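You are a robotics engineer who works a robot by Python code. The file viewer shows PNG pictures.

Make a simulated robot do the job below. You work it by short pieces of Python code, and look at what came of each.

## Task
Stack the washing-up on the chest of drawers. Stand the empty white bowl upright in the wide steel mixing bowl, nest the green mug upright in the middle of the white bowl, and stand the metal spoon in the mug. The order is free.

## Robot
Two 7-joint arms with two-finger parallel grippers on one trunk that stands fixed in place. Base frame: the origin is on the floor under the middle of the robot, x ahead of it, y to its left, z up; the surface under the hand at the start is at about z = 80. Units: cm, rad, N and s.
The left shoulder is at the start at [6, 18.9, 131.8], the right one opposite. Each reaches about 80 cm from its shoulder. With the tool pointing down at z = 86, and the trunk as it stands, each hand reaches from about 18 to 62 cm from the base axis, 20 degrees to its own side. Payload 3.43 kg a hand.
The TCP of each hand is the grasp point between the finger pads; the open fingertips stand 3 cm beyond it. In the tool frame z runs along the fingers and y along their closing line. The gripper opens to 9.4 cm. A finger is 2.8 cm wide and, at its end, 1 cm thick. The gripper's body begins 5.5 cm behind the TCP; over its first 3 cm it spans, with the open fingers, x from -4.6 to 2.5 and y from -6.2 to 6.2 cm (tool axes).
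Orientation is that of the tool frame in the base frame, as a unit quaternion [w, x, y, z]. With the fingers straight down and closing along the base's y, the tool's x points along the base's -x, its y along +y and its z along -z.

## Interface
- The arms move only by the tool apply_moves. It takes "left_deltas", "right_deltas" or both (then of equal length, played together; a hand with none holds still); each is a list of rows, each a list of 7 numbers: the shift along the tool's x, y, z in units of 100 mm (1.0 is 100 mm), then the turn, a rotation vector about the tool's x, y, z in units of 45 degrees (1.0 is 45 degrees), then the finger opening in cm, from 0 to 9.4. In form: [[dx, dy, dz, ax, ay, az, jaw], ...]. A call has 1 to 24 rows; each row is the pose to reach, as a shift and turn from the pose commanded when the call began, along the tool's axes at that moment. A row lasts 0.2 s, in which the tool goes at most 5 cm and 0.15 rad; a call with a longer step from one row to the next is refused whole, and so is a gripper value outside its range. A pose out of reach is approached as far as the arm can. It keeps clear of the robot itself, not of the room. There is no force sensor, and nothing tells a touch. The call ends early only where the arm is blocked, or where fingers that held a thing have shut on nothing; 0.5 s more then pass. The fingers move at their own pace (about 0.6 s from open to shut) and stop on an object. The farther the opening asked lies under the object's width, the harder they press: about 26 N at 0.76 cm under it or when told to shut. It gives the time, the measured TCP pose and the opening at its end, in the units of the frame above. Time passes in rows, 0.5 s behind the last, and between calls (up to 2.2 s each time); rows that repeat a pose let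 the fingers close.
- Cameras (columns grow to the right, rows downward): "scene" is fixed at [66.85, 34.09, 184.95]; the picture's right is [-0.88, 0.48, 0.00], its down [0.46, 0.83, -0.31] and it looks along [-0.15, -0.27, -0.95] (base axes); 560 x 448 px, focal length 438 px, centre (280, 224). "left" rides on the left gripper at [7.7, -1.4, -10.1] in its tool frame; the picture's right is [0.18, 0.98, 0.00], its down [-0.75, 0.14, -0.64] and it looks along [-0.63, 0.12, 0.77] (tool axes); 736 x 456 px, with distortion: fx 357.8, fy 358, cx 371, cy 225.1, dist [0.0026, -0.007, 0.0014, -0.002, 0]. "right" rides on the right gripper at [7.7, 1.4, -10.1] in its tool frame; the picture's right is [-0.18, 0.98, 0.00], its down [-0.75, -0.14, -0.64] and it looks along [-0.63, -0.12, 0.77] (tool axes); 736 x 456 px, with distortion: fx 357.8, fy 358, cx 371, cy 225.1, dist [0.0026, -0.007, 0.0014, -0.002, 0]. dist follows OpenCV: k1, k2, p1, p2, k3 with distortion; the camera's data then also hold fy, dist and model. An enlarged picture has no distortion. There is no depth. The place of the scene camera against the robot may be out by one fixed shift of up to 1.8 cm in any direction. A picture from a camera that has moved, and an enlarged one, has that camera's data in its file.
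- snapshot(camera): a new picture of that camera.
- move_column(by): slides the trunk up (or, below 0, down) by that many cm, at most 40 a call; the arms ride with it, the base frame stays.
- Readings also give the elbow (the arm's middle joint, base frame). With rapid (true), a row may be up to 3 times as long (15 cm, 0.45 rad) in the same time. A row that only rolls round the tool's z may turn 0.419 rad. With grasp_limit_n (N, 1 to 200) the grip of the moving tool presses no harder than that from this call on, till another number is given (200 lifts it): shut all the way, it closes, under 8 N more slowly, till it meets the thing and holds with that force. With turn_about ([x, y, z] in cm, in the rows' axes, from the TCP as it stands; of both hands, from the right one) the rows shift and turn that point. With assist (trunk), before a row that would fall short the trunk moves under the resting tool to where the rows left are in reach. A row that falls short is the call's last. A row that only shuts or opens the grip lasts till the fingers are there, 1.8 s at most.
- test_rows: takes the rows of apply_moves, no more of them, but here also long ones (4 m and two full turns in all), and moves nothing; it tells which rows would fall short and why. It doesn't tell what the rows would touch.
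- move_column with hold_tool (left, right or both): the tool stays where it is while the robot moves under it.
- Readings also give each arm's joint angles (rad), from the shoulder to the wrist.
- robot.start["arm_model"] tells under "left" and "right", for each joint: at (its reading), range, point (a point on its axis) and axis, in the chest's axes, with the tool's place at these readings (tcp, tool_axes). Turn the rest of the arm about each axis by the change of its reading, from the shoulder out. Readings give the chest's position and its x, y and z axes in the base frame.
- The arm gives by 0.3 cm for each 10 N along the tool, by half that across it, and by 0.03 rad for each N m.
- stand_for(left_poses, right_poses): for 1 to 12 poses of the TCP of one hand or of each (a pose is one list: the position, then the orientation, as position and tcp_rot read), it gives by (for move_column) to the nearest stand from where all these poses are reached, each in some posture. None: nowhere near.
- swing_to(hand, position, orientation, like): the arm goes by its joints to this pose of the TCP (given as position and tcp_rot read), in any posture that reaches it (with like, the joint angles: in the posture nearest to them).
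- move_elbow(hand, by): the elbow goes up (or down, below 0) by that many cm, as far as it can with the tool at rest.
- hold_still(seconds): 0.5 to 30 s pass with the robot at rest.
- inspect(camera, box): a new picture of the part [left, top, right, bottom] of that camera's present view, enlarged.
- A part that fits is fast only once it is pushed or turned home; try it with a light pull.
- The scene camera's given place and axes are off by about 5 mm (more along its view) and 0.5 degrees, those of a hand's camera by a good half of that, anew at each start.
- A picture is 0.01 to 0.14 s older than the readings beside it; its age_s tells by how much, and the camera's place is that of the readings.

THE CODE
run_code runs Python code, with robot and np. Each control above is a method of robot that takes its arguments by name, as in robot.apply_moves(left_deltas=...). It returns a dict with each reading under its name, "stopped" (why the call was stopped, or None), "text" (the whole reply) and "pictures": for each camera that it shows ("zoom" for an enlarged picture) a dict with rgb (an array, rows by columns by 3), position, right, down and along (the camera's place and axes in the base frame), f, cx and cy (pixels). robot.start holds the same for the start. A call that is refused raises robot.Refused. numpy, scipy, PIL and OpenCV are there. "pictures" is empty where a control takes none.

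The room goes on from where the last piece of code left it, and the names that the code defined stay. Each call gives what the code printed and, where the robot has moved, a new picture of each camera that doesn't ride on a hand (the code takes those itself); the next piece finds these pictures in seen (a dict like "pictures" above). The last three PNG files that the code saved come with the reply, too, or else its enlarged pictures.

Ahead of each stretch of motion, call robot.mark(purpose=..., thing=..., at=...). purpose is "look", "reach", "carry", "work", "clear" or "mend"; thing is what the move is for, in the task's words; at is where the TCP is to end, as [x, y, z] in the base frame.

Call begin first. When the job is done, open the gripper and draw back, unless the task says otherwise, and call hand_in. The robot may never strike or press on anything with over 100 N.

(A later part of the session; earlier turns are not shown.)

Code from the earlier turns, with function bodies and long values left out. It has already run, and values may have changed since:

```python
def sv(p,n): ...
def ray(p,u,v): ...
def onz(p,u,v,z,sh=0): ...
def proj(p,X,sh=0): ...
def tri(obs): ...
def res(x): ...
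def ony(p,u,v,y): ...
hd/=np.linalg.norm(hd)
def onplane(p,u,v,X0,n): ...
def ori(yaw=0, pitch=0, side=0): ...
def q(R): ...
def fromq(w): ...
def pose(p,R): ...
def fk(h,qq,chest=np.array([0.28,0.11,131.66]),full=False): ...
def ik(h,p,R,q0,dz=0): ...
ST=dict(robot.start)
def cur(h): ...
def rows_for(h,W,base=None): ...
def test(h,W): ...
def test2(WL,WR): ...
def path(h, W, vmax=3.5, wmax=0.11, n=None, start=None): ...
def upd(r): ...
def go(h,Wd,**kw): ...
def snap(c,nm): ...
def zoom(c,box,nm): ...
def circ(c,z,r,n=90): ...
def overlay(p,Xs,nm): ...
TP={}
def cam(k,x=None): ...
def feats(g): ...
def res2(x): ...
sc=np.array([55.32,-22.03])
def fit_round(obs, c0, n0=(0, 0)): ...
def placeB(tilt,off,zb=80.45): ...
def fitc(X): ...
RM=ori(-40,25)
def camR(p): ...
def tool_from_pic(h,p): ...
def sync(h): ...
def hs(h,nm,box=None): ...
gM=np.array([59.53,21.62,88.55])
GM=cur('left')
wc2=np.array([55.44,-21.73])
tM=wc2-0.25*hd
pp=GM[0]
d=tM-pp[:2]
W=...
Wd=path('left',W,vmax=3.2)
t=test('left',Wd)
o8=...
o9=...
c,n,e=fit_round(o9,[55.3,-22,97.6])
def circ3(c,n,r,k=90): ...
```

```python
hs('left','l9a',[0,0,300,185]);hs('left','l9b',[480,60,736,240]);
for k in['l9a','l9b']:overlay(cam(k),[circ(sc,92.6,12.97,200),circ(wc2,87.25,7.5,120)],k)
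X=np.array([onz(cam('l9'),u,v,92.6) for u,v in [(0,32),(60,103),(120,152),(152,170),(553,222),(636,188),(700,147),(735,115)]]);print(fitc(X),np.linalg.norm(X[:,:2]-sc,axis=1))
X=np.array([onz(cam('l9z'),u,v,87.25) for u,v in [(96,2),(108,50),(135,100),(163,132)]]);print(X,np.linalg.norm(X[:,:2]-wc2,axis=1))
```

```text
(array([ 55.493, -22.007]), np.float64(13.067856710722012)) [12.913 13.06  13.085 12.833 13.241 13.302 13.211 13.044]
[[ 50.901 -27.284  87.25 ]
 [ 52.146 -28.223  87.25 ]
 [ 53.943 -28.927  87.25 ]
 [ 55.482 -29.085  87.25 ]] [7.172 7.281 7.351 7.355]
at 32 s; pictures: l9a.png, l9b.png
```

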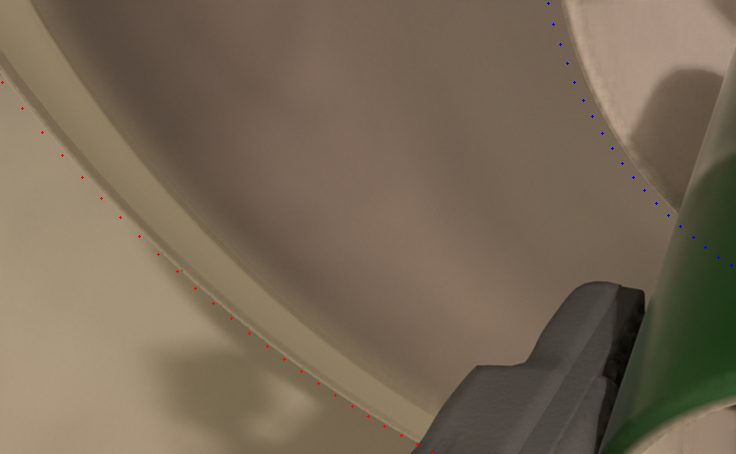

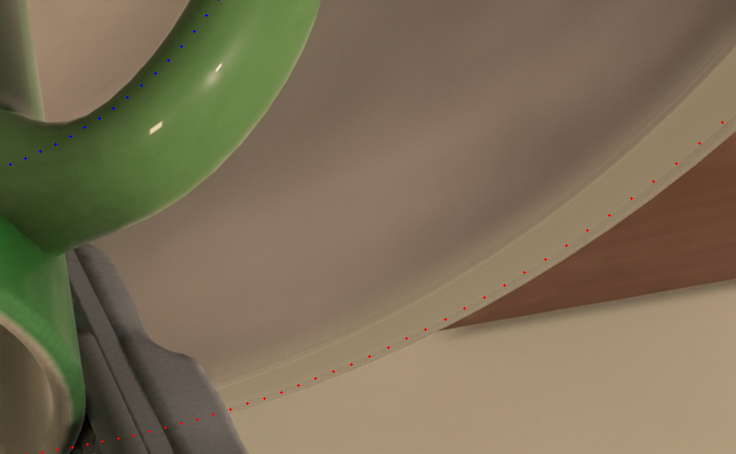

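```python
pp,RR=sync('left');mT=RR.inv().apply(c-pp);mnT=RR.inv().apply(n)
RM2=ori(-40,21);print(RM2.apply(mnT))
wc3=np.array([55.54,-21.63]);tM=wc3-0.4*hd
pM=np.r_[tM,91.3]-RM2.apply(mT);print(pM)
Wd=path('left',[(pM+[0,0,2.5],RM2,6.5),(pM,RM2,6.5)],vmax=1.3);t=test('left',Wd);print(t)
if t.startswith('every'):
    r=go('left',Wd);print(sync('left')[0])
    hs('left','l10');zoom('scene',[170,95,250,175],'s10y');hs('right','r10z',[500,20,736,310])
```

```text
[ 0.003 -0.001  1.   ]
[ 55.743 -22.059  90.402]
every row is in reach
7 rows; stopped: None t 33.6 pos [ 55.88 -22.14  90.49] err [ 0.137 -0.081  0.088] rot err deg [-0.2   -0.639  0.042] gap 8.04 q [-0.688, 1.424, 0.047, 0.639, 0.002, 0.653, -0.012] chest [0.12, -0.16, 120.13]
[ 55.978 -21.935  90.583]
at 34 s; pictures: scene, l10.png, s10y.png, r10z.png
```

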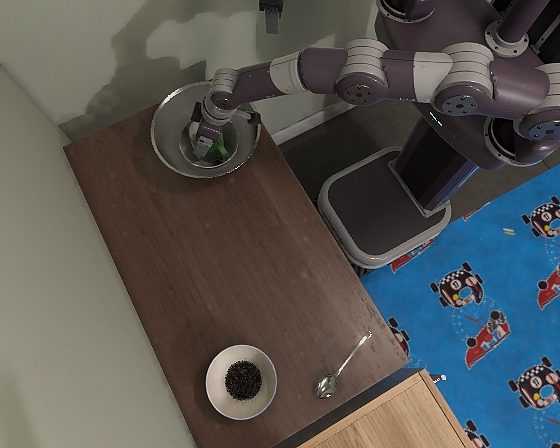

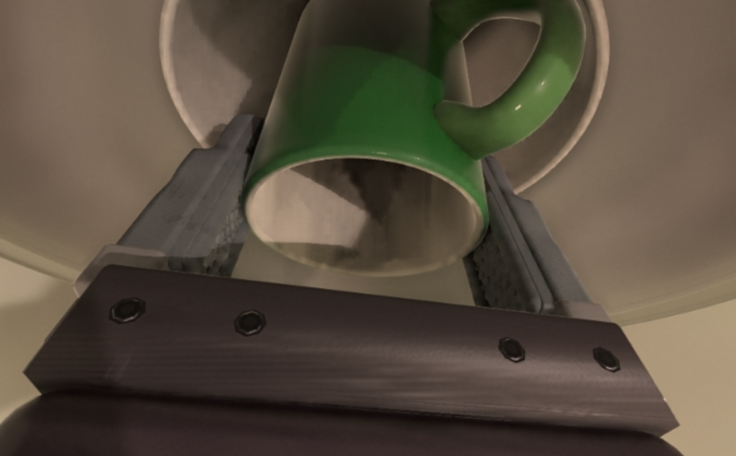

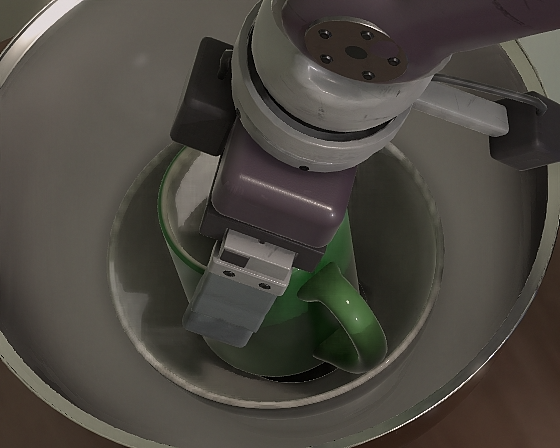

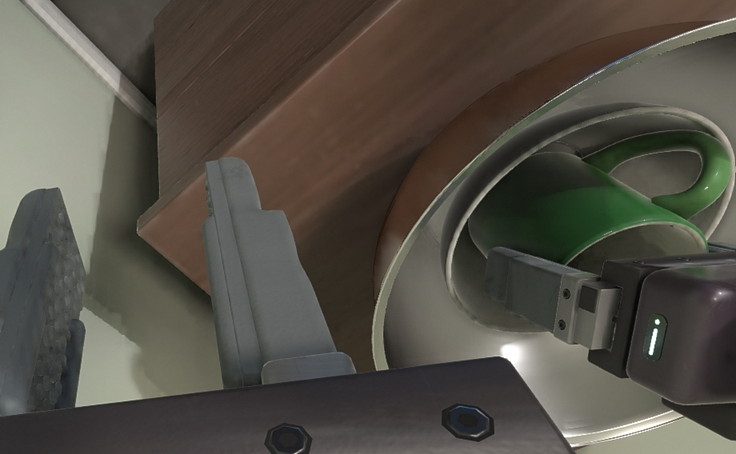

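```python
Lw=[(165,0),(159,40),(165,85),(182,122),(201,146),(518,196),(555,168),(588,125),(607,75),(609,35),(602,0)]
for z in[87.0,87.25,87.5]:print(z,fitc(np.array([onz(cam('l10'),u,v,z) for u,v in Lw])))
pp,RR=cur('left');cm=pp+RR.apply(mT);nm=RR.apply(mnT);print(cm,nm,cm-9.5*nm)
zoom('scene',[195,132,245,172],'s10x');hs('right','r10y',[600,70,736,180]);
```

```text
87.0 (array([ 56.03, -21.72]), np.float64(7.800124724433412))
87.25 (array([ 55.806, -21.579]), np.float64(7.60538945746626))
87.5 (array([ 55.583, -21.438]), np.float64(7.410654190499141))
[ 55.874 -21.889  91.481] [-0.004  0.002  1.   ] [ 55.915 -21.912  81.981]
at 34 s; pictures: s10x.png, r10y.png
```

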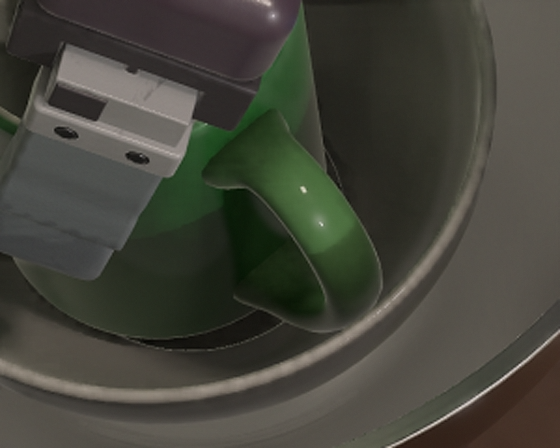

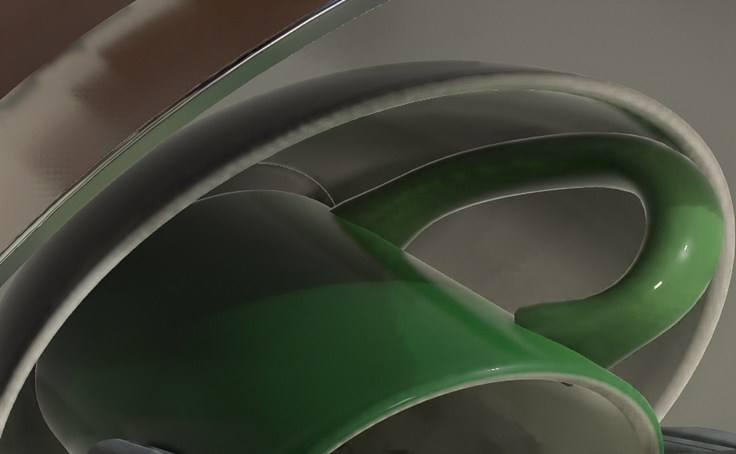

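```python
pp,RR=sync('left');p1=pp+[-0.08,0.05,-0.38]
r=go('left',[(pp+0.6*(p1-pp),RR,6.5),(p1,RR,6.5)]);pp,RR=sync('left');print(pp)
zt=RR.apply([0,0,1]);up=pp-10*zt+[0,0,1]
robot.mark(purpose='clear',thing='green mug',at=[float(a) for a in up])
Wd=[(pp,RR,8.4),(pp,RR,9.4)]+path('left',[(up,RR,9.4)],start=(pp,RR,9.4),vmax=2.6)
r=go('left',Wd);print(sync('left')[0])
hs('left','l11');zoom('scene',[170,95,250,175],'s11y');hs('right','r11z',[500,20,736,310]);
```

```text
2 rows; stopped: None t 34.2 pos [ 55.89 -22.15  90.47] err [-0.008 -0.265  0.267] rot err deg [-0.215 -0.547 -0.104] gap 8.04 q [-0.686, 1.426, 0.047, 0.635, 0.003, 0.648, -0.014] chest [0.06, -0.12, 120.08]
[ 55.992 -21.985  90.55 ]
9 rows; stopped: None t 36.7 pos [ 52.91 -19.65 100.14] err [-0.215 -0.033 -0.692] rot err deg [ 0.191  0.344 -0.06 ] gap 9.35 q [-0.686, 0.967, 0.197, 1.03, 0.007, 0.572, -0.017] chest [0.16, -0.19, 120.16]
[ 53.032 -19.583 100.157]
at 37 s; pictures: scene, l11.png, s11y.png, r11z.png
```

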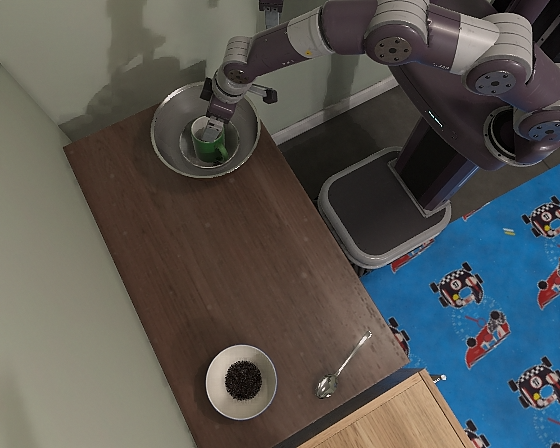

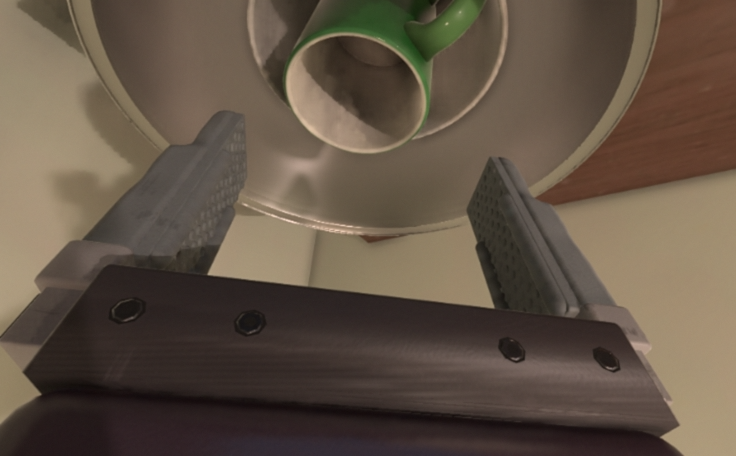

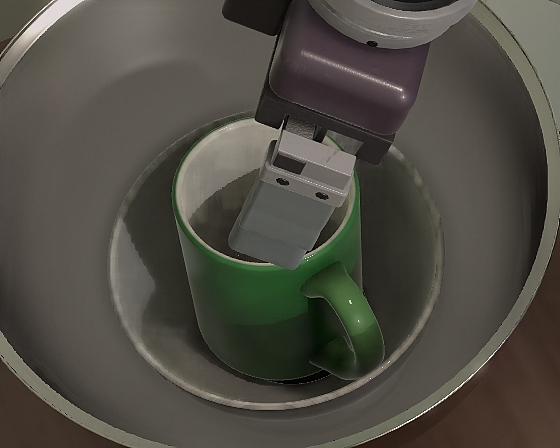

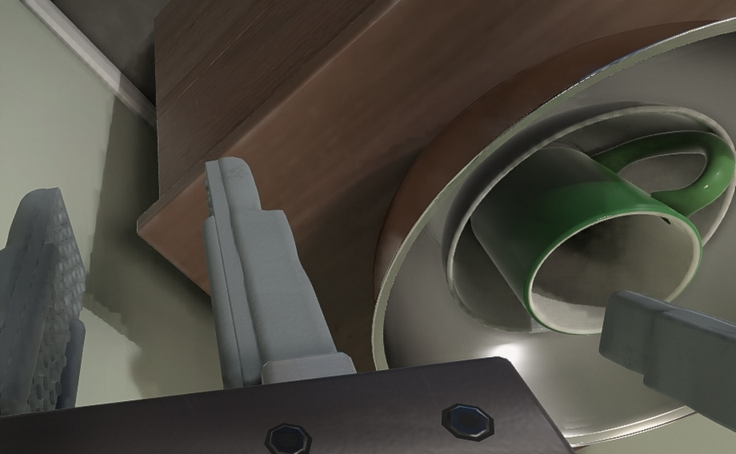

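```python
hs('left','l11z',[230,0,520,180])
o11=[('l11',0,3.98,[(283,78),(293,113),(322,141),(365,154),(405,146),(426,122),(431,98),(418,62),(388,37),(348,28),(311,35),(290,55)])]
o11s=[('s11y',0,3.98,[(173,197),(182,162),(215,128),(250,117),(182,232),(215,260),(265,272),(325,254),(352,222),(360,190)])]
o11r=[('r11z',0,3.98,[(523,297),(540,255),(585,222),(640,208),(688,217),(704,245),(690,283),(540,324),(580,335)])]
for o in[o11,o11+o11s,o11+o11s+o11r]:print(fit_round(o,[55.5,-21.7,91.2]))
print(fitc(np.array([onz(cam('l11'),u,v,87.35) for u,v in [(248,5),(249,40),(263,74),(285,102),(420,138),(460,119),(492,85),(507,45),(506,5)]])))
spE=np.array([44.3,36.75,80.37]);spN=np.array([56.35,40.95,81.63]);spT=np.array([62.18,43.02,81.53])
sd=(spT-spE)[:2];yawS=np.degrees(np.arctan2(sd[1],sd[0]));sd/=np.linalg.norm(sd);print(yawS)
RS=ori(yawS,7);zS=RS.apply([0,0,1]);cS=np.r_[spE[:2]+5.4*sd,80.45];gS=cS-3*zS;print(gS)
mc2=np.array([55.6,-21.6])
for hdg in[90,100,110]:
    RF=ori(hdg,-59);tipT=RS.inv().apply(spT-gS);hv=np.array([np.cos(np.radians(hdg)),np.sin(np.radians(hdg))])
    pF=np.r_[mc2+1.4*hv,82.5]-RF.apply(tipT)
    print(hdg,pF,RF.apply(tipT),ik('left',pF,RF,np.array([-.4,1,.3,1.2,1.5,.6,.5]),-11.6))
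    print(test('left',[([50,15,99],ori(0,12),3.2),(gS+[0,0,6],RS,3.2),(gS,RS,3.2),(gS+[0,0,8],RS,3.2),([51,8,104],ori(60,-25),3.2),(pF+[0,0,13],RF,3.2),(pF,RF,3.2)]))
```

```text
(array([ 54.956, -22.065,  91.557]), array([-0.096, -0.056,  0.994]), np.float64(0.02536007737550958))
(array([ 54.993, -22.096,  91.509]), array([-0.098, -0.052,  0.994]), np.float64(0.02597675737058205))
(array([ 55.163, -22.345,  91.098]), array([-0.138, -0.044,  0.989]), np.float64(0.08637505048481468))
(array([ 55.661, -21.486]), np.float64(7.50079714894329))
19.32429610198843
[49.051 38.416 83.428]
90 [ 55.6   -24.125  95.982] [  0.      3.925 -13.482] (array([-0.475,  1.467,  0.01 ,  0.734,  1.34 ,  0.901,  1.148]), np.float64(0.0005208923698102855))
left hand would fall short: row 5, 6 (row 5: joint 6 at its end (1 is at the shoulder); short by 7.7 cm and 0.209 rad; another posture of the arm reaches the last pose; with assist the robot looks for a place from which the rows are in reach)
100 [ 56.039 -24.087  95.982] [ -0.682   3.866 -13.482] (array([-0.501,  1.323,  0.114,  0.9  ,  1.571,  0.734,  1.001]), np.float64(0.0002464576397834251))
left hand would fall short: row 5, 6 (row 5: joint 6 at its end (1 is at the shoulder); short by 7.7 cm and 0.209 rad; another posture of the arm reaches the last pose; with assist the robot looks for a place from which the rows are in reach)
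110 [ 56.464 -23.973  95.982] [ -1.343   3.689 -13.482] (array([-0.536,  1.217,  0.213,  0.987,  1.848,  0.601,  0.841]), np.float64(8.36257381733566e-05))
left hand would fall short: row 5, 6 (row 5: joint 6 at its end (1 is at the shoulder); short by 7.7 cm and 0.209 rad; another posture of the arm reaches the last pose; with assist the robot looks for a place from which the rows are in reach)
at 37 s; pictures: scene, l11z.png
```

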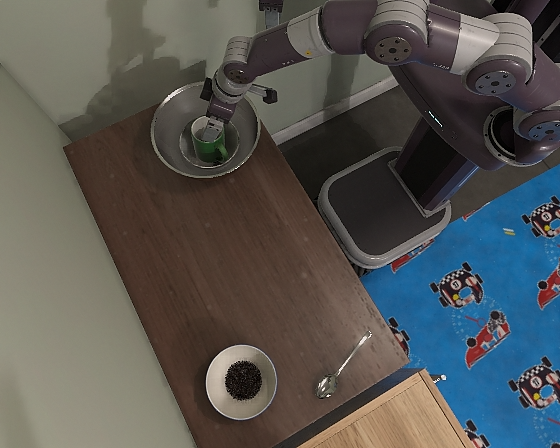

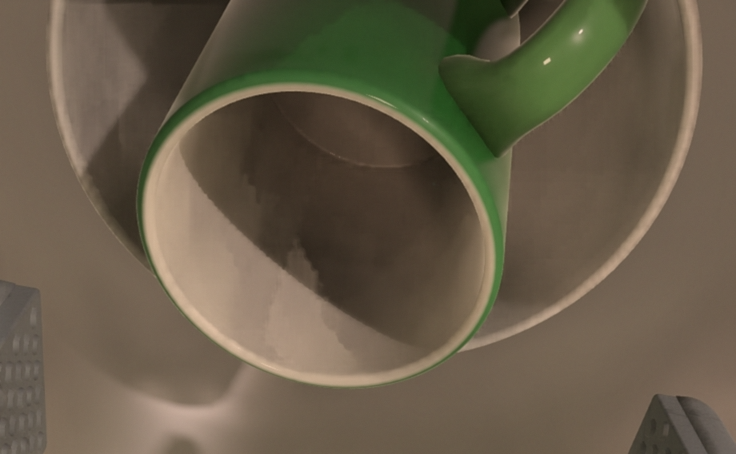

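```python
zoom('scene',[180,108,240,168],'s11x');hs('right','r11y',[590,70,736,240])
o=[('l11z',0,3.98,[(136,205),(147,262),(185,325),(245,365),(340,388),(410,379),(465,343),(495,290),(500,235)]),
   ('l11z',-9.0,3.42,[(274,103),(300,137),(340,160),(380,168),(420,163),(438,153)])]
print(fit_round(o,[55.5,-21.7,91.2]))
c11,n11,_=fit_round(o11+o11s,[55.5,-21.7,91.2])
for k in['l11z','s11x','r11y']:overlay(cam(k),[circ3(c11,n11,3.98),circ3(c11-9*n11,n11,3.42),circ3(c11-8.7*n11,n11,3.8)],k+'o')
```

```text
(array([ 55.07 , -22.273,  91.273]), array([-0.123, -0.032,  0.992]), np.float64(0.0340394239651606))
at 37 s; pictures: l11zo.png, s11xo.png, r11yo.png
```

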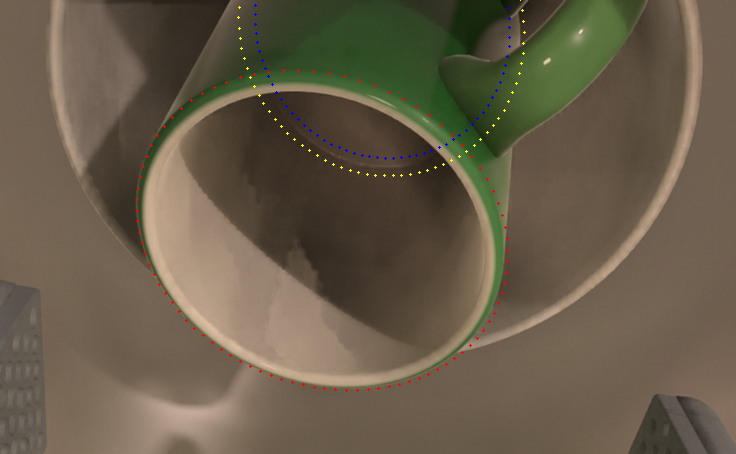

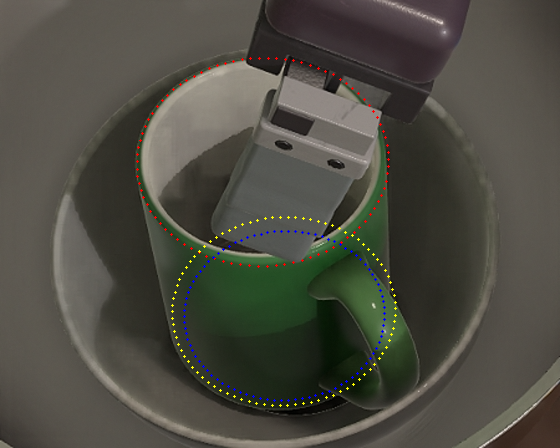

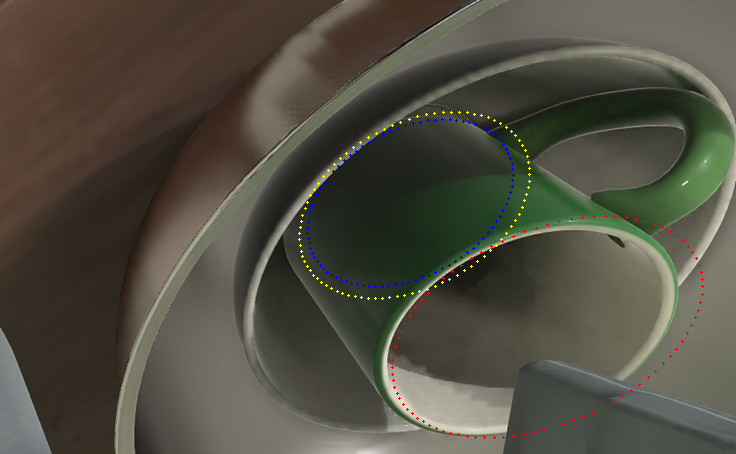

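```python
mR=np.array([55.05,-22.2,91.35]);mN=np.array([-0.112,-0.04,0.993]);mB=mR-9*mN;print(mB)
hdg=115;RF=ori(hdg,-61);tipT=RS.inv().apply(spT-gS);hv=np.array([np.cos(np.radians(hdg)),np.sin(np.radians(hdg)),0])
pF=mB+1.0*hv+[0,0,0.3]-RF.apply(tipT);print(pF)
RA=ori(hdg,-66);pA=mR+[0,0,3.5]-RA.apply(tipT);print(pA)
W=[([51,-8,102],ori(-25,17),7),([49,25,98],ori(10,9),3.6),(gS+[0,0,6],RS,3.2),(gS,RS,3.2),(gS+[0,0,7],RS,3.2),([48,26,101],ori(50,-2),3.2),([49,6,108],ori(88,-25),3.2),([53,-14,110],ori(110,-54),3.2),(pA,RA,3.2),(pF,RF,3.2)]
print(test('left',W))
qq=np.array(ST['left_joint angles'])
for p_,R_,_ in W: qq,e=ik('left',np.array(p_),R_,qq,-11.6);print(qq,round(e,3))
```

```text
[ 56.058 -21.84   82.413]
[ 57.094 -24.063  96.324]
[ 56.002 -24.242 108.71 ]
every row is in reach
[-0.552  0.669  0.319  1.377 -0.069  0.484  0.173] 0.0
[ 0.139  0.545  0.438  1.621 -0.014  0.383  0.048] 0.0
[ 0.431  0.878  0.399  1.351  0.03   0.394 -0.121] 0.0
[ 0.431  1.044  0.406  1.244  0.036  0.328 -0.127] 0.0
[ 0.431  0.855  0.392  1.368  0.029  0.408 -0.12 ] 0.0
[0.179 0.586 0.327 1.551 0.035 0.706 0.667] 0.0
[-0.097  0.523  0.258  1.555  0.586  0.87   1.235] 0.0
[-0.397  0.548  0.466  1.366  1.555  0.637  1.026] 0.0
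[-0.557  0.774  0.501  1.042  1.986  0.578  0.829] 0.0
[-0.551  1.116  0.446  0.837  1.981  0.554  0.79 ] 0.0
at 37 s; pictures: scene
```

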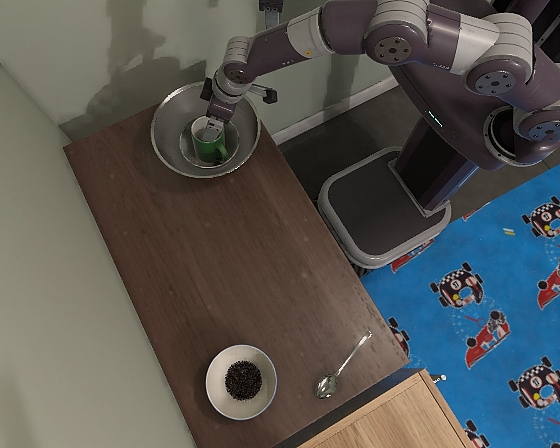

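```python
sync('left')
robot.mark(purpose='reach',thing='metal spoon',at=[float(a) for a in gS])
Wd=path('left',[(np.array([51,-4,100.5]),ori(-23,17),7),(np.array([48.8,26,97]),ori(10,9),3.6),(gS+[-0.6,-1.6,8.5],ori(yawS-1,7),3.2),(gS-4.5*zS,RS,3.2)],vmax=4.0)
t=test('left',Wd);print(t)
if t.startswith('every'):
    r=go('left',Wd);print(sync('left')[0])
    hs('left','l12');hs('left','l12z',[230,0,520,270]);zoom('scene',[295,322,395,407],'s12z')
```

```text
every row is in reach
18 rows; stopped: None t 41.5 pos [48.78 38.12 87.79] err [ 0.247 -0.114 -0.104] rot err deg [ 0.044 -0.319 -0.29 ] gap 3.38 q [0.429, 0.878, 0.456, 1.326, 0.04, 0.354, -0.134] chest [0.18, 0.02, 120.16]
[48.71  37.992 87.789]
at 41 s; pictures: scene, l12.png, l12z.png, s12z.png
```

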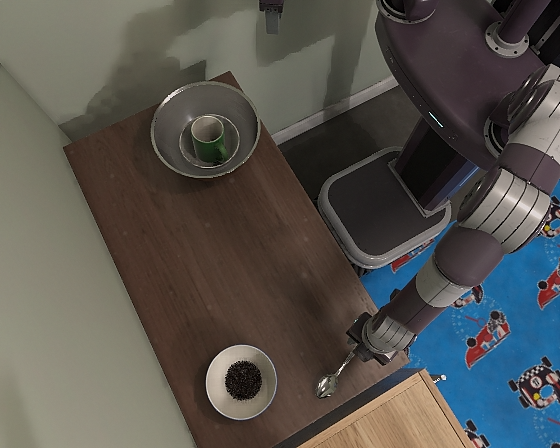

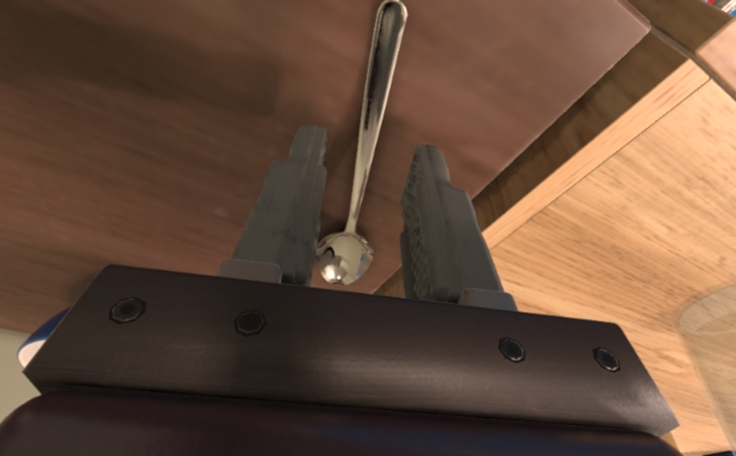

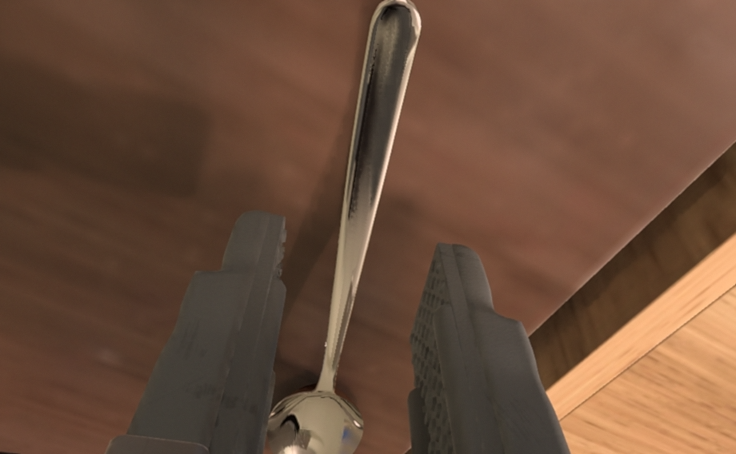

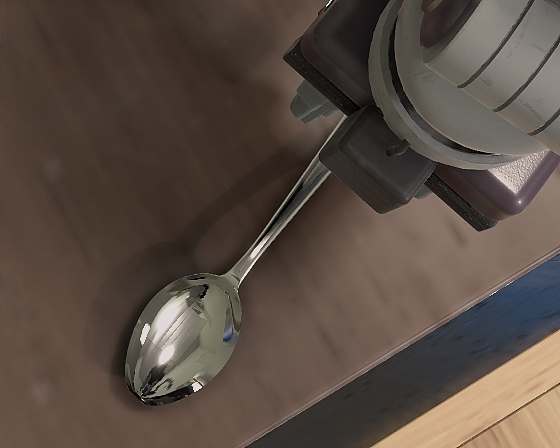

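```python
for n_,L in {'end':[('l12z',397,-3),('spoon',411,46),('l_spoon',338,35)],'neck':[('l12z',325,390),('spoon',233,279),('l_spoon',364,322)],'tip':[('l12',338,285),('spoon',142,401),('l_spoon',371,423)],'corner':[('l12',651,28),('s_counter',167,120)]}.items():
    print(n_,tri([(cam(k),u,v,0) for k,u,v in L]),tri([(cam(k),u,v,0) for k,u,v in L[:2]])[0])
pp,RR=cur('left');nS=np.array([-sd[1],sd[0]])
for (a,b,v,z) in [(369,420,35,80.5),(357,402,110,80.8),(346,385,180,81.05),(338,367,250,81.3),(329,349,320,81.5)]:
    A=onz(cam('l12z'),a,v,z);B=onz(cam('l12z'),b,v,z);M=(A+B)/2;print('along',(M[:2]-spE[:2])@sd,'side',(M[:2]-spE[:2])@nS,'w',(B-A)[:2]@nS)
zoom('scene',[170,105,250,175],'s12y');
```

```text
end (array([44.318, 36.672, 80.269]), [np.float64(0.17370397537468138), np.float64(0.021109372441583892), np.float64(0.17153766268559598)]) [44.322 36.585 80.279]
neck (array([56.376, 40.909, 81.533]), [np.float64(0.1213925121223327), np.float64(0.07442743006652637), np.float64(0.05617725238532931)]) [56.367 40.881 81.525]
tip (array([62.214, 42.933, 81.513]), [np.float64(0.19176352982660053), np.float64(0.2712166084037242), np.float64(0.08073905527555446)]) [62.213 42.974 81.516]
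corner (array([39.818, 47.027, 79.429]), [np.float64(0.01995511429617188), np.float64(0.019955114296168284)]) [39.818 47.027 79.429]
along 0.7013422955952844 side -0.1523148175005797 w 1.221961087542386
along 2.419618028829276 side -0.17804413504751998 w 1.1543134671418482
along 4.295793061960368 side -0.1999762818653624 w 1.0758583505977601
along 6.500359806613684 side -0.19227664439138756 w 0.867473791127654
along 9.198979467605497 side -0.1917109015940426 w 0.6575747194658449
at 41 s; pictures: s12y.png
```

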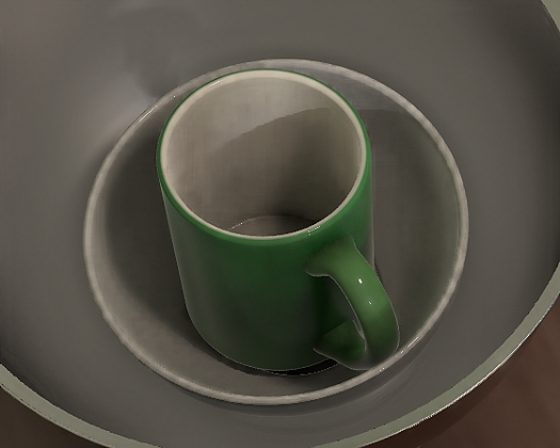

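```python
cS=np.r_[spE[:2]+4.9*sd-0.18*nS,80.36];gS=cS-3*zS;print(gS)
sync('left')
Wd=path('left',[(gS,RS,2.4)],vmax=1.6)
r=go('left',Wd);pp,RR=sync('left');print(pp,pp+RR.apply([[1.38,0,3],[-1.38,0,3]]))
hs('left','l13z',[230,0,520,270]);zoom('scene',[295,322,395,407],'s13z');
```

```text
[48.638 38.081 83.338]
5 rows; stopped: None t 42.7 pos [48.61 38.03 83.44] err [-0.028 -0.051  0.102] rot err deg [-0.173  0.108  0.159] gap 2.39 q [0.429, 1.009, 0.457, 1.237, 0.038, 0.319, -0.127] chest [0.19, 0.03, 120.16]
[48.69  38.1   83.496] [[47.728 37.756 80.356]
 [50.312 38.672 80.677]]
at 43 s; pictures: scene, l13z.png, s13z.png
```

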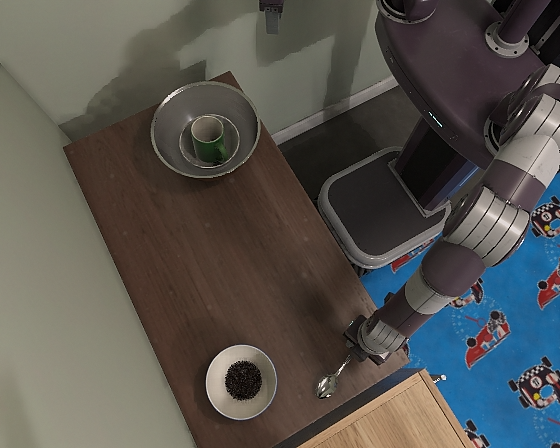

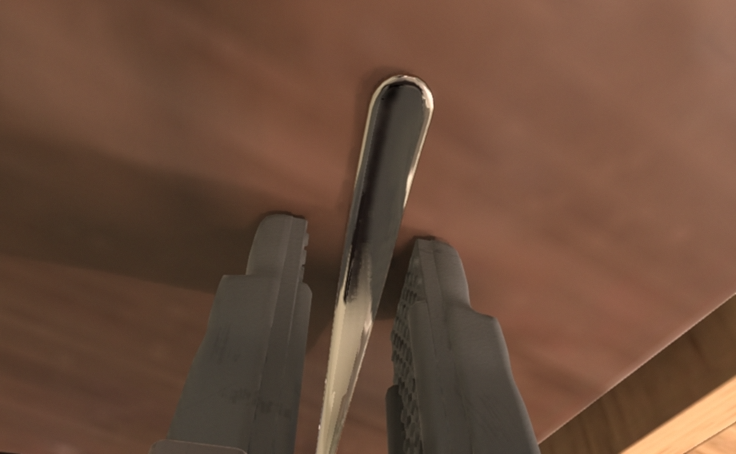

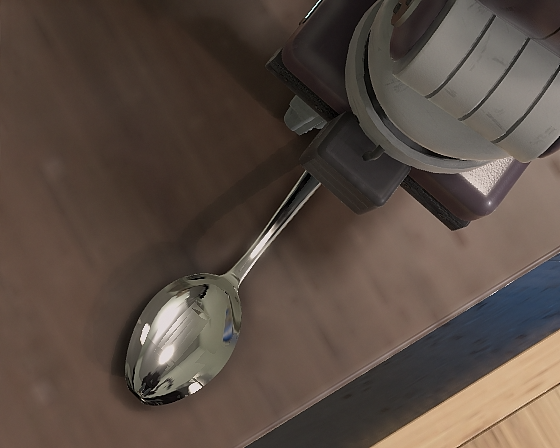

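```python
print(tri([(cam(k),u,v,0) for k,u,v in [('l13z',405,74),('spoon',411,46)]]))
pp,RR=cur('left')
r=go('left',[(pp,RR,0.0)],grasp_limit_n=20);print(sync('left')[0])
hs('left','l14');hs('left','l14z',[230,0,520,400]);zoom('scene',[295,322,395,407],'s14z');
```

```text
(array([44.352, 36.675, 80.552]), [np.float64(0.0156361940235037), np.float64(0.01563619402351915)])
1 rows; stopped: None t 43.7 pos [48.72 38.   83.37] err [ 0.03  -0.1   -0.126] rot err deg [ 0.358 -0.234 -0.124] gap 1.01 q [0.426, 1.004, 0.461, 1.243, 0.023, 0.311, -0.108] chest [0.19, 0.02, 120.16]
[48.682 38.105 83.451]
at 44 s; pictures: scene, l14.png, l14z.png, s14z.png
```

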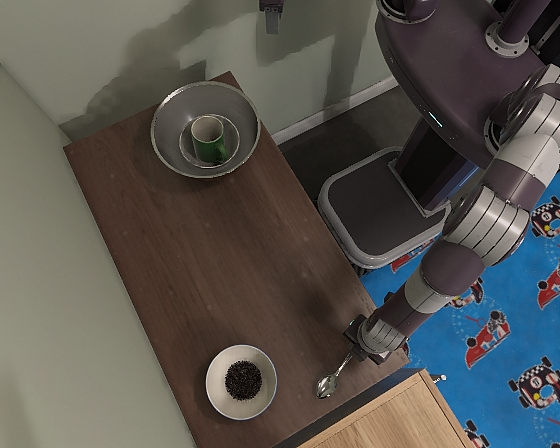

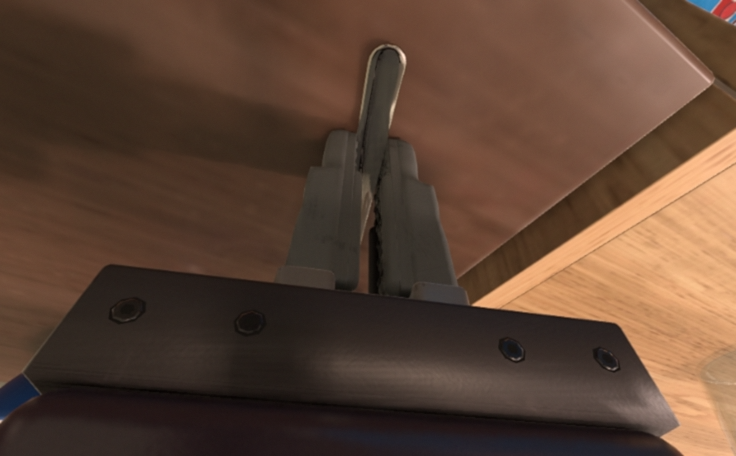

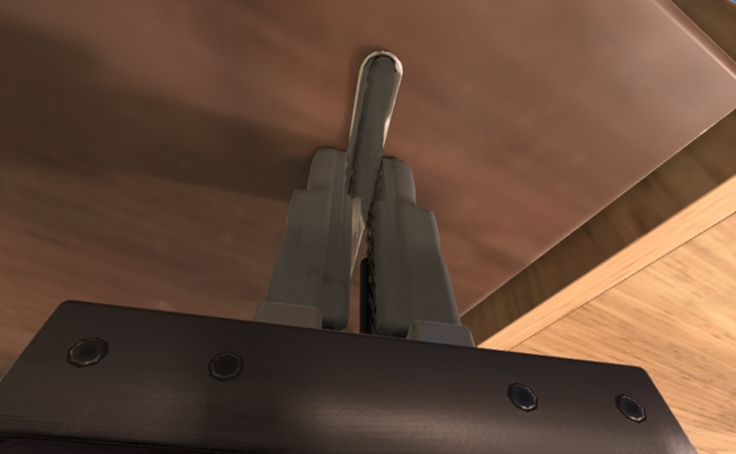

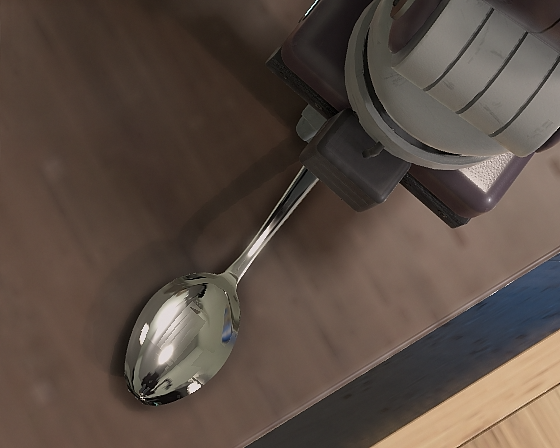

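```python
pp,RR=cur('left');tipT=RR.inv().apply(np.array([62.2,42.95,81.55])-pp);neckT=RR.inv().apply(np.array([56.4,40.82,81.58])-pp);endT=RR.inv().apply(np.array([44.38,36.5,80.5])-pp);print(tipT,neckT,endT)
RA=ori(hdg,-66);pA=mR+[0,0,3.0]-RA.apply(tipT)+0.3*hv
pF=mB+1.0*hv+[0,0,0.3]-RF.apply(tipT)
robot.mark(purpose='carry',thing='metal spoon',at=[float(a) for a in pF])
W=[(pp+[0,-0.2,4.5],ori(yawS+1,7),0),(np.array([48,28,99]),ori(50,-4),0),(np.array([49,8,108]),ori(87,-27),0),(np.array([53,-14,110.5]),ori(109,-55),0),(pA,RA,0)]
Wd=path('left',W,vmax=4.3,wmax=0.135);print(len(Wd))
for a,b,_ in Wd:print(a,a+b.apply(tipT))
t=test('left',Wd);print(t)
if t.startswith('every') and len(Wd)<=24:
    r=go('left',Wd);print(sync('left')[0])
    hs('left','l15');zoom('scene',[140,50,290,190],'s15z');hs('right','r15')
```

```text
[-14.026   0.043   3.617] [-7.896 -0.026  2.843] [ 4.913 -0.086  2.376]
21
[48.682 38.082 84.874] [62.195 42.947 82.986]
[48.682 37.924 87.717] [62.142 42.935 85.836]
[48.552 36.488 91.657] [61.497 42.592 89.427]
[48.338 34.218 94.244] [60.322 41.828 91.367]
[48.152 31.841 96.234] [58.971 40.791 92.676]
[48.022 29.292 98.086] [57.496 39.389 93.831]
[ 48.012  26.41  100.094] [56.002 37.414 95.107]
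[ 48.09   23.326 102.005] [54.545 34.932 96.223]
[ 48.226  20.085 103.751] [53.148 31.985 97.119]
[ 48.411  16.652 105.328] [51.842 28.543 97.802]
[ 48.646  12.947 106.711] [50.665 24.534 98.257]
[ 48.934   8.88  107.822] [49.689 19.875 98.422]
[ 49.335   4.7   108.599] [49.11  14.869 98.286]
[ 49.953   0.528 109.271] [49.008  9.643 98.052]
[ 50.722  -3.636 109.826] [49.296  4.274 97.775]
[ 51.592  -7.797 110.238] [49.909 -1.161 97.472]
[ 52.527 -11.957 110.469] [50.79  -6.582 97.131]
[ 53.525 -16.106 110.391] [ 51.905 -11.894  96.626]
[ 54.699 -20.148 109.686] [ 53.301 -17.01   95.614]
[ 55.544 -22.78  109.003] [ 54.361 -20.306  94.78 ]
[ 55.977 -24.085 108.635] [ 54.923 -21.928  94.35 ]
every row is in reach
21 rows; stopped: None t 48.9 pos [ 55.97 -24.   108.39] err [-0.007  0.085 -0.245] rot err deg [0.112 0.018 0.026] gap 1.06 q [-0.553, 0.757, 0.513, 1.061, 2.005, 0.585, 0.799] chest [0.11, -0.1, 120.07]
[ 55.963 -24.024 108.55 ]
at 49 s; pictures: scene, l15.png, s15z.png, r15.png
```

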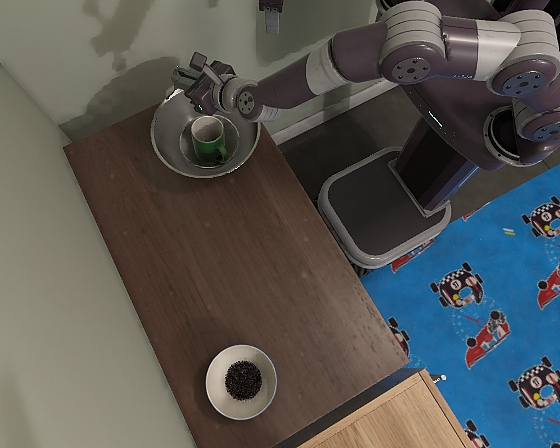

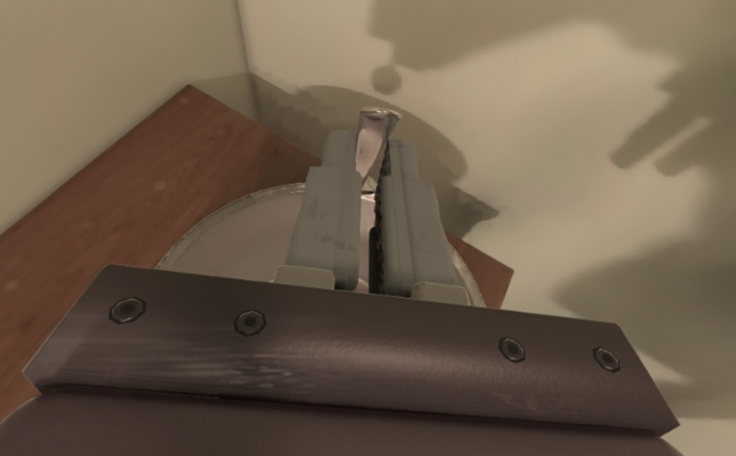

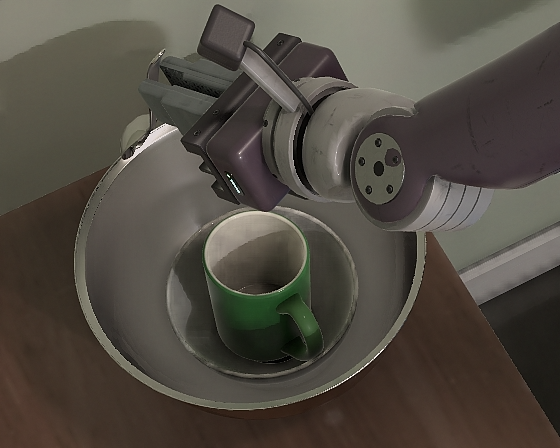

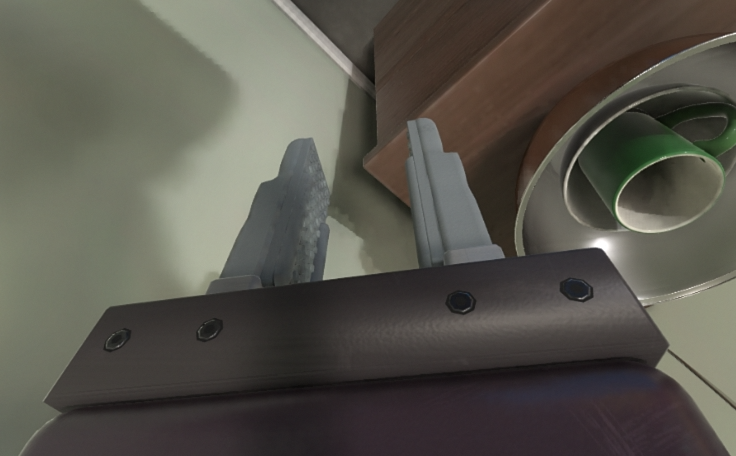

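```python
zoom('scene',[150,55,210,110],'s15y');hs('left','l15z',[320,85,440,215])
pp,RR=cur('left');yT=RR.apply([0,1,0])
for nm,(u,v) in {'tip':(124,158),'end':(163,51)}.items():
    X=onplane(cam('s15z'),u,v,pp,yT);print(nm,X,RR.inv().apply(X-pp))
X,e=tri([(cam('s15z'),163,51,0),(cam('l15'),380,111,0)]);print(X,e,RR.inv().apply(X-pp))
```

```text
tip [ 60.242 -33.172  93.27 ] [-9.878 -0.    15.424]
end [ 56.425 -25.009 112.454] [ 4.011  0.    -0.587]
[ 56.514 -24.607 112.717] [np.float64(0.1537718986443635), np.float64(0.15377189864437307)] [ 4.119 -0.251 -0.992]
at 49 s; pictures: s15y.png, l15z.png
```

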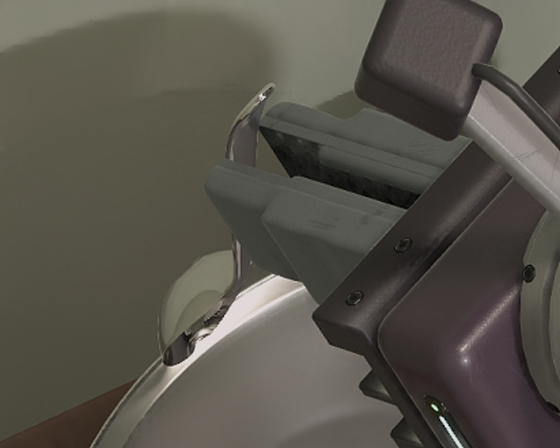

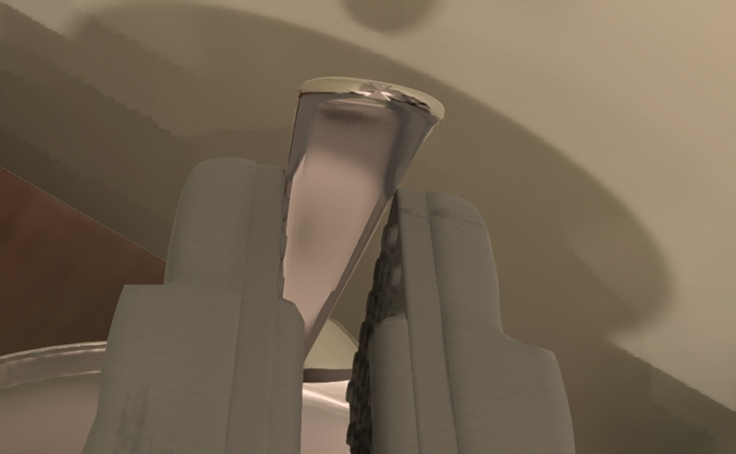

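```python
Xe,e=tri([(cam('s15y'),272,85,0),(cam('l15z'),376,88,0)]);print('end',Xe,e,RR.inv().apply(Xe-pp))
for nm,(u,v),L in [('tip',(172,364),19.0),('neck',(238,280),12.8)]:
    p=cam('s15y');d=ray(p,u,v);o=p['position']-Xe;b=o@d;t=-b+np.sqrt(b*b-o@o+L*L);X=p['position']+t*d
    print(nm,X,RR.inv().apply(X-pp),proj(cam('l15z'),X),proj(cam('r15'),X))
print(proj(cam('l15z'),pp+RR.apply([[-9,y,13] for y in(-1,0,1)])))
```

```text
end [ 56.406 -24.456 112.955] [np.float64(0.16166656856864994), np.float64(0.16166656856862405)] [ 4.262 -0.217 -1.256]
tip [ 60.354 -31.301  95.676] [-8.345 -0.894 12.943] [[221.424 369.69 ]] [[615.107 315.909]]
neck [ 58.087 -28.933 101.082] [-4.661  0.156  7.914] [[287.377 370.452]] [[674.297 350.502]]
[[213.371 391.37 ]
 [257.591 397.885]
 [301.453 404.346]]
at 49 s; pictures: none, as the robot has not moved
```

```python
tipT=np.array([-8.35,-0.6,12.95]);endT=np.array([4.26,-0.2,-1.25]);neckT=np.array([-4.66,0,7.9])
hdg=125;hv=np.array([np.cos(np.radians(hdg)),np.sin(np.radians(hdg)),0])
RA=ori(hdg,-37);pA=mR+[0,0,1.5]-RA.apply(tipT)+0.3*hv
RF=ori(hdg+3,-24);pF=mB+0.8*hv+[0,0,0.2]-RF.apply(tipT);print(pA,pF)
sync('left')
Wd=path('left',[((cur('left')[0]+pA)/2+[0,0,0.6],ori(120,-51),0),(pA,RA,0)],wmax=0.1)
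for a,b,_ in Wd:print(a,a+b.apply(tipT))
t=test('left',Wd+[(pF,RF,0)]);print(t)
if t.startswith('every'):
    robot.mark(purpose='carry',thing='metal spoon',at=[float(a) for a in pF])
    r=go('left',Wd);pp,RR=sync('left');print(pp)
    hs('left','l16');zoom('scene',[160,65,250,165],'s16z');hs('right','r16z',[560,100,736,400])
    for k in['s16z','r16z']:overlay(cam(k),[pp+RR.apply([tipT,neckT,endT]),circ3(mR,mN,3.98)],k)
```

```text
[ 53.741 -21.377 108.217] [ 56.58  -23.414  97.84 ]
[ 55.848 -23.886 108.656] [ 59.881 -30.92   95.54 ]
[ 55.614 -23.607 108.816] [ 59.434 -29.89   95.262]
[ 55.256 -23.181 108.946] [ 58.69  -28.318  94.819]
[ 54.889 -22.744 108.983] [ 57.862 -26.723  94.385]
[ 54.514 -22.297 108.896] [ 56.951 -25.12   93.933]
[ 54.131 -21.842 108.624] [ 55.953 -23.527  93.405]
[ 53.872 -21.533 108.365] [ 55.244 -22.476  93.035]
[ 53.741 -21.377 108.217] [ 54.878 -21.954  92.85 ]
every row is in reach
8 rows; stopped: None t 51.0 pos [ 53.56 -21.23 108.26] err [-0.181  0.147  0.043] rot err deg [ 0.073  0.01  -0.011] gap 1.06 q [-0.639, 0.906, -0.087, 1.396, 0.569, 0.36, 2.342] chest [0.1, -0.1, 120.07]
[ 53.612 -21.292 108.465]
at 51 s; pictures: scene, l16.png, s16z.png, r16z.png
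```

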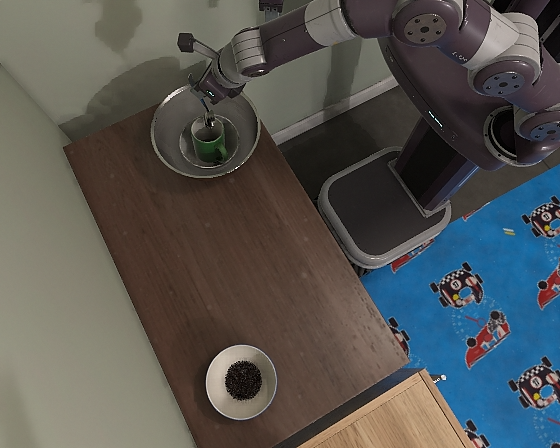

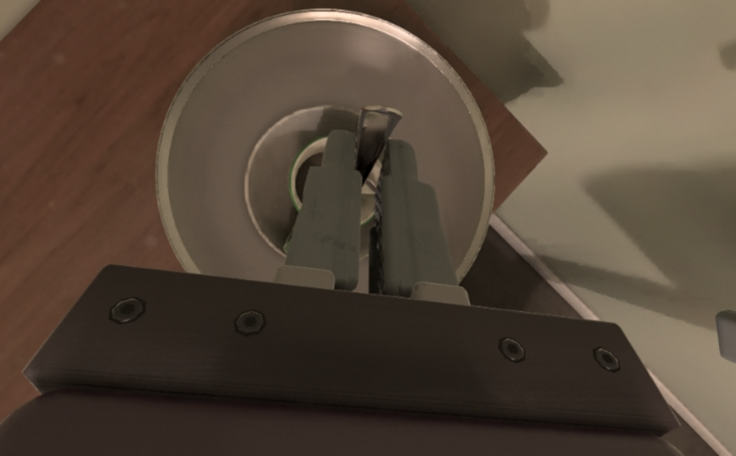

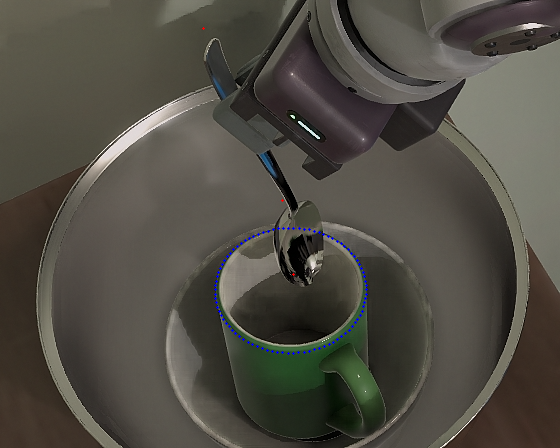

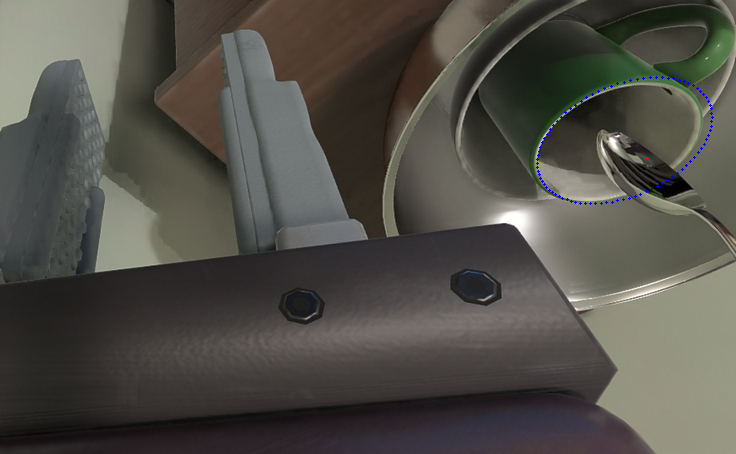

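```python
zoom('scene',[185,100,235,150],'s16y');hs('right','r16y',[600,140,736,270])
rim_o=[('s16z',0,3.98,[(215,290),(224,259),(252,234),(222,317),(252,343),(292,351),(335,339),(358,315),(366,285),(355,255),(330,234)]),
       ('r16z',0,3.98,[(532,165),(546,128),(590,92),(645,78),(690,88),(704,118),(692,155),(550,193),(585,203)])]
cR,nR,e=fit_round(rim_o,mR,(-0.1,-0.04));print(cR,nR,e)
for nm,a,b in [('tip',(303,286),(605,131)),('neck',(293,204),(700,210))]:
    X,e=tri([(cam('s16z'),*a,0),(cam('r16z'),*b,0)]);print(nm,X,e,RR.inv().apply(X-pp),X-cR)
X,e=tri([(cam('s16z'),214,39,0),(cam('l16'),380,110,0)]);print('end',X,e,RR.inv().apply(X-pp))
```

```text
[ 54.993 -22.376  91.239] [-0.119 -0.042  0.992] 0.03099326924856149
tip [ 54.274 -22.37   90.711] [np.float64(0.0635042140738955), np.float64(0.06350421407388002)] [-9.697  0.07  14.926] [-0.719  0.006 -0.528]
neck [ 53.547 -22.473  97.836] [np.float64(0.181510464243108), np.float64(0.1815104642430965)] [-5.667  0.727  9.04 ] [-1.446 -0.097  6.597]
end [ 55.209 -23.181 111.446] [np.float64(0.2104289952645579), np.float64(0.21042899526456532)] [ 3.763 -0.219 -0.893]
at 51 s; pictures: s16y.png, r16y.png
```

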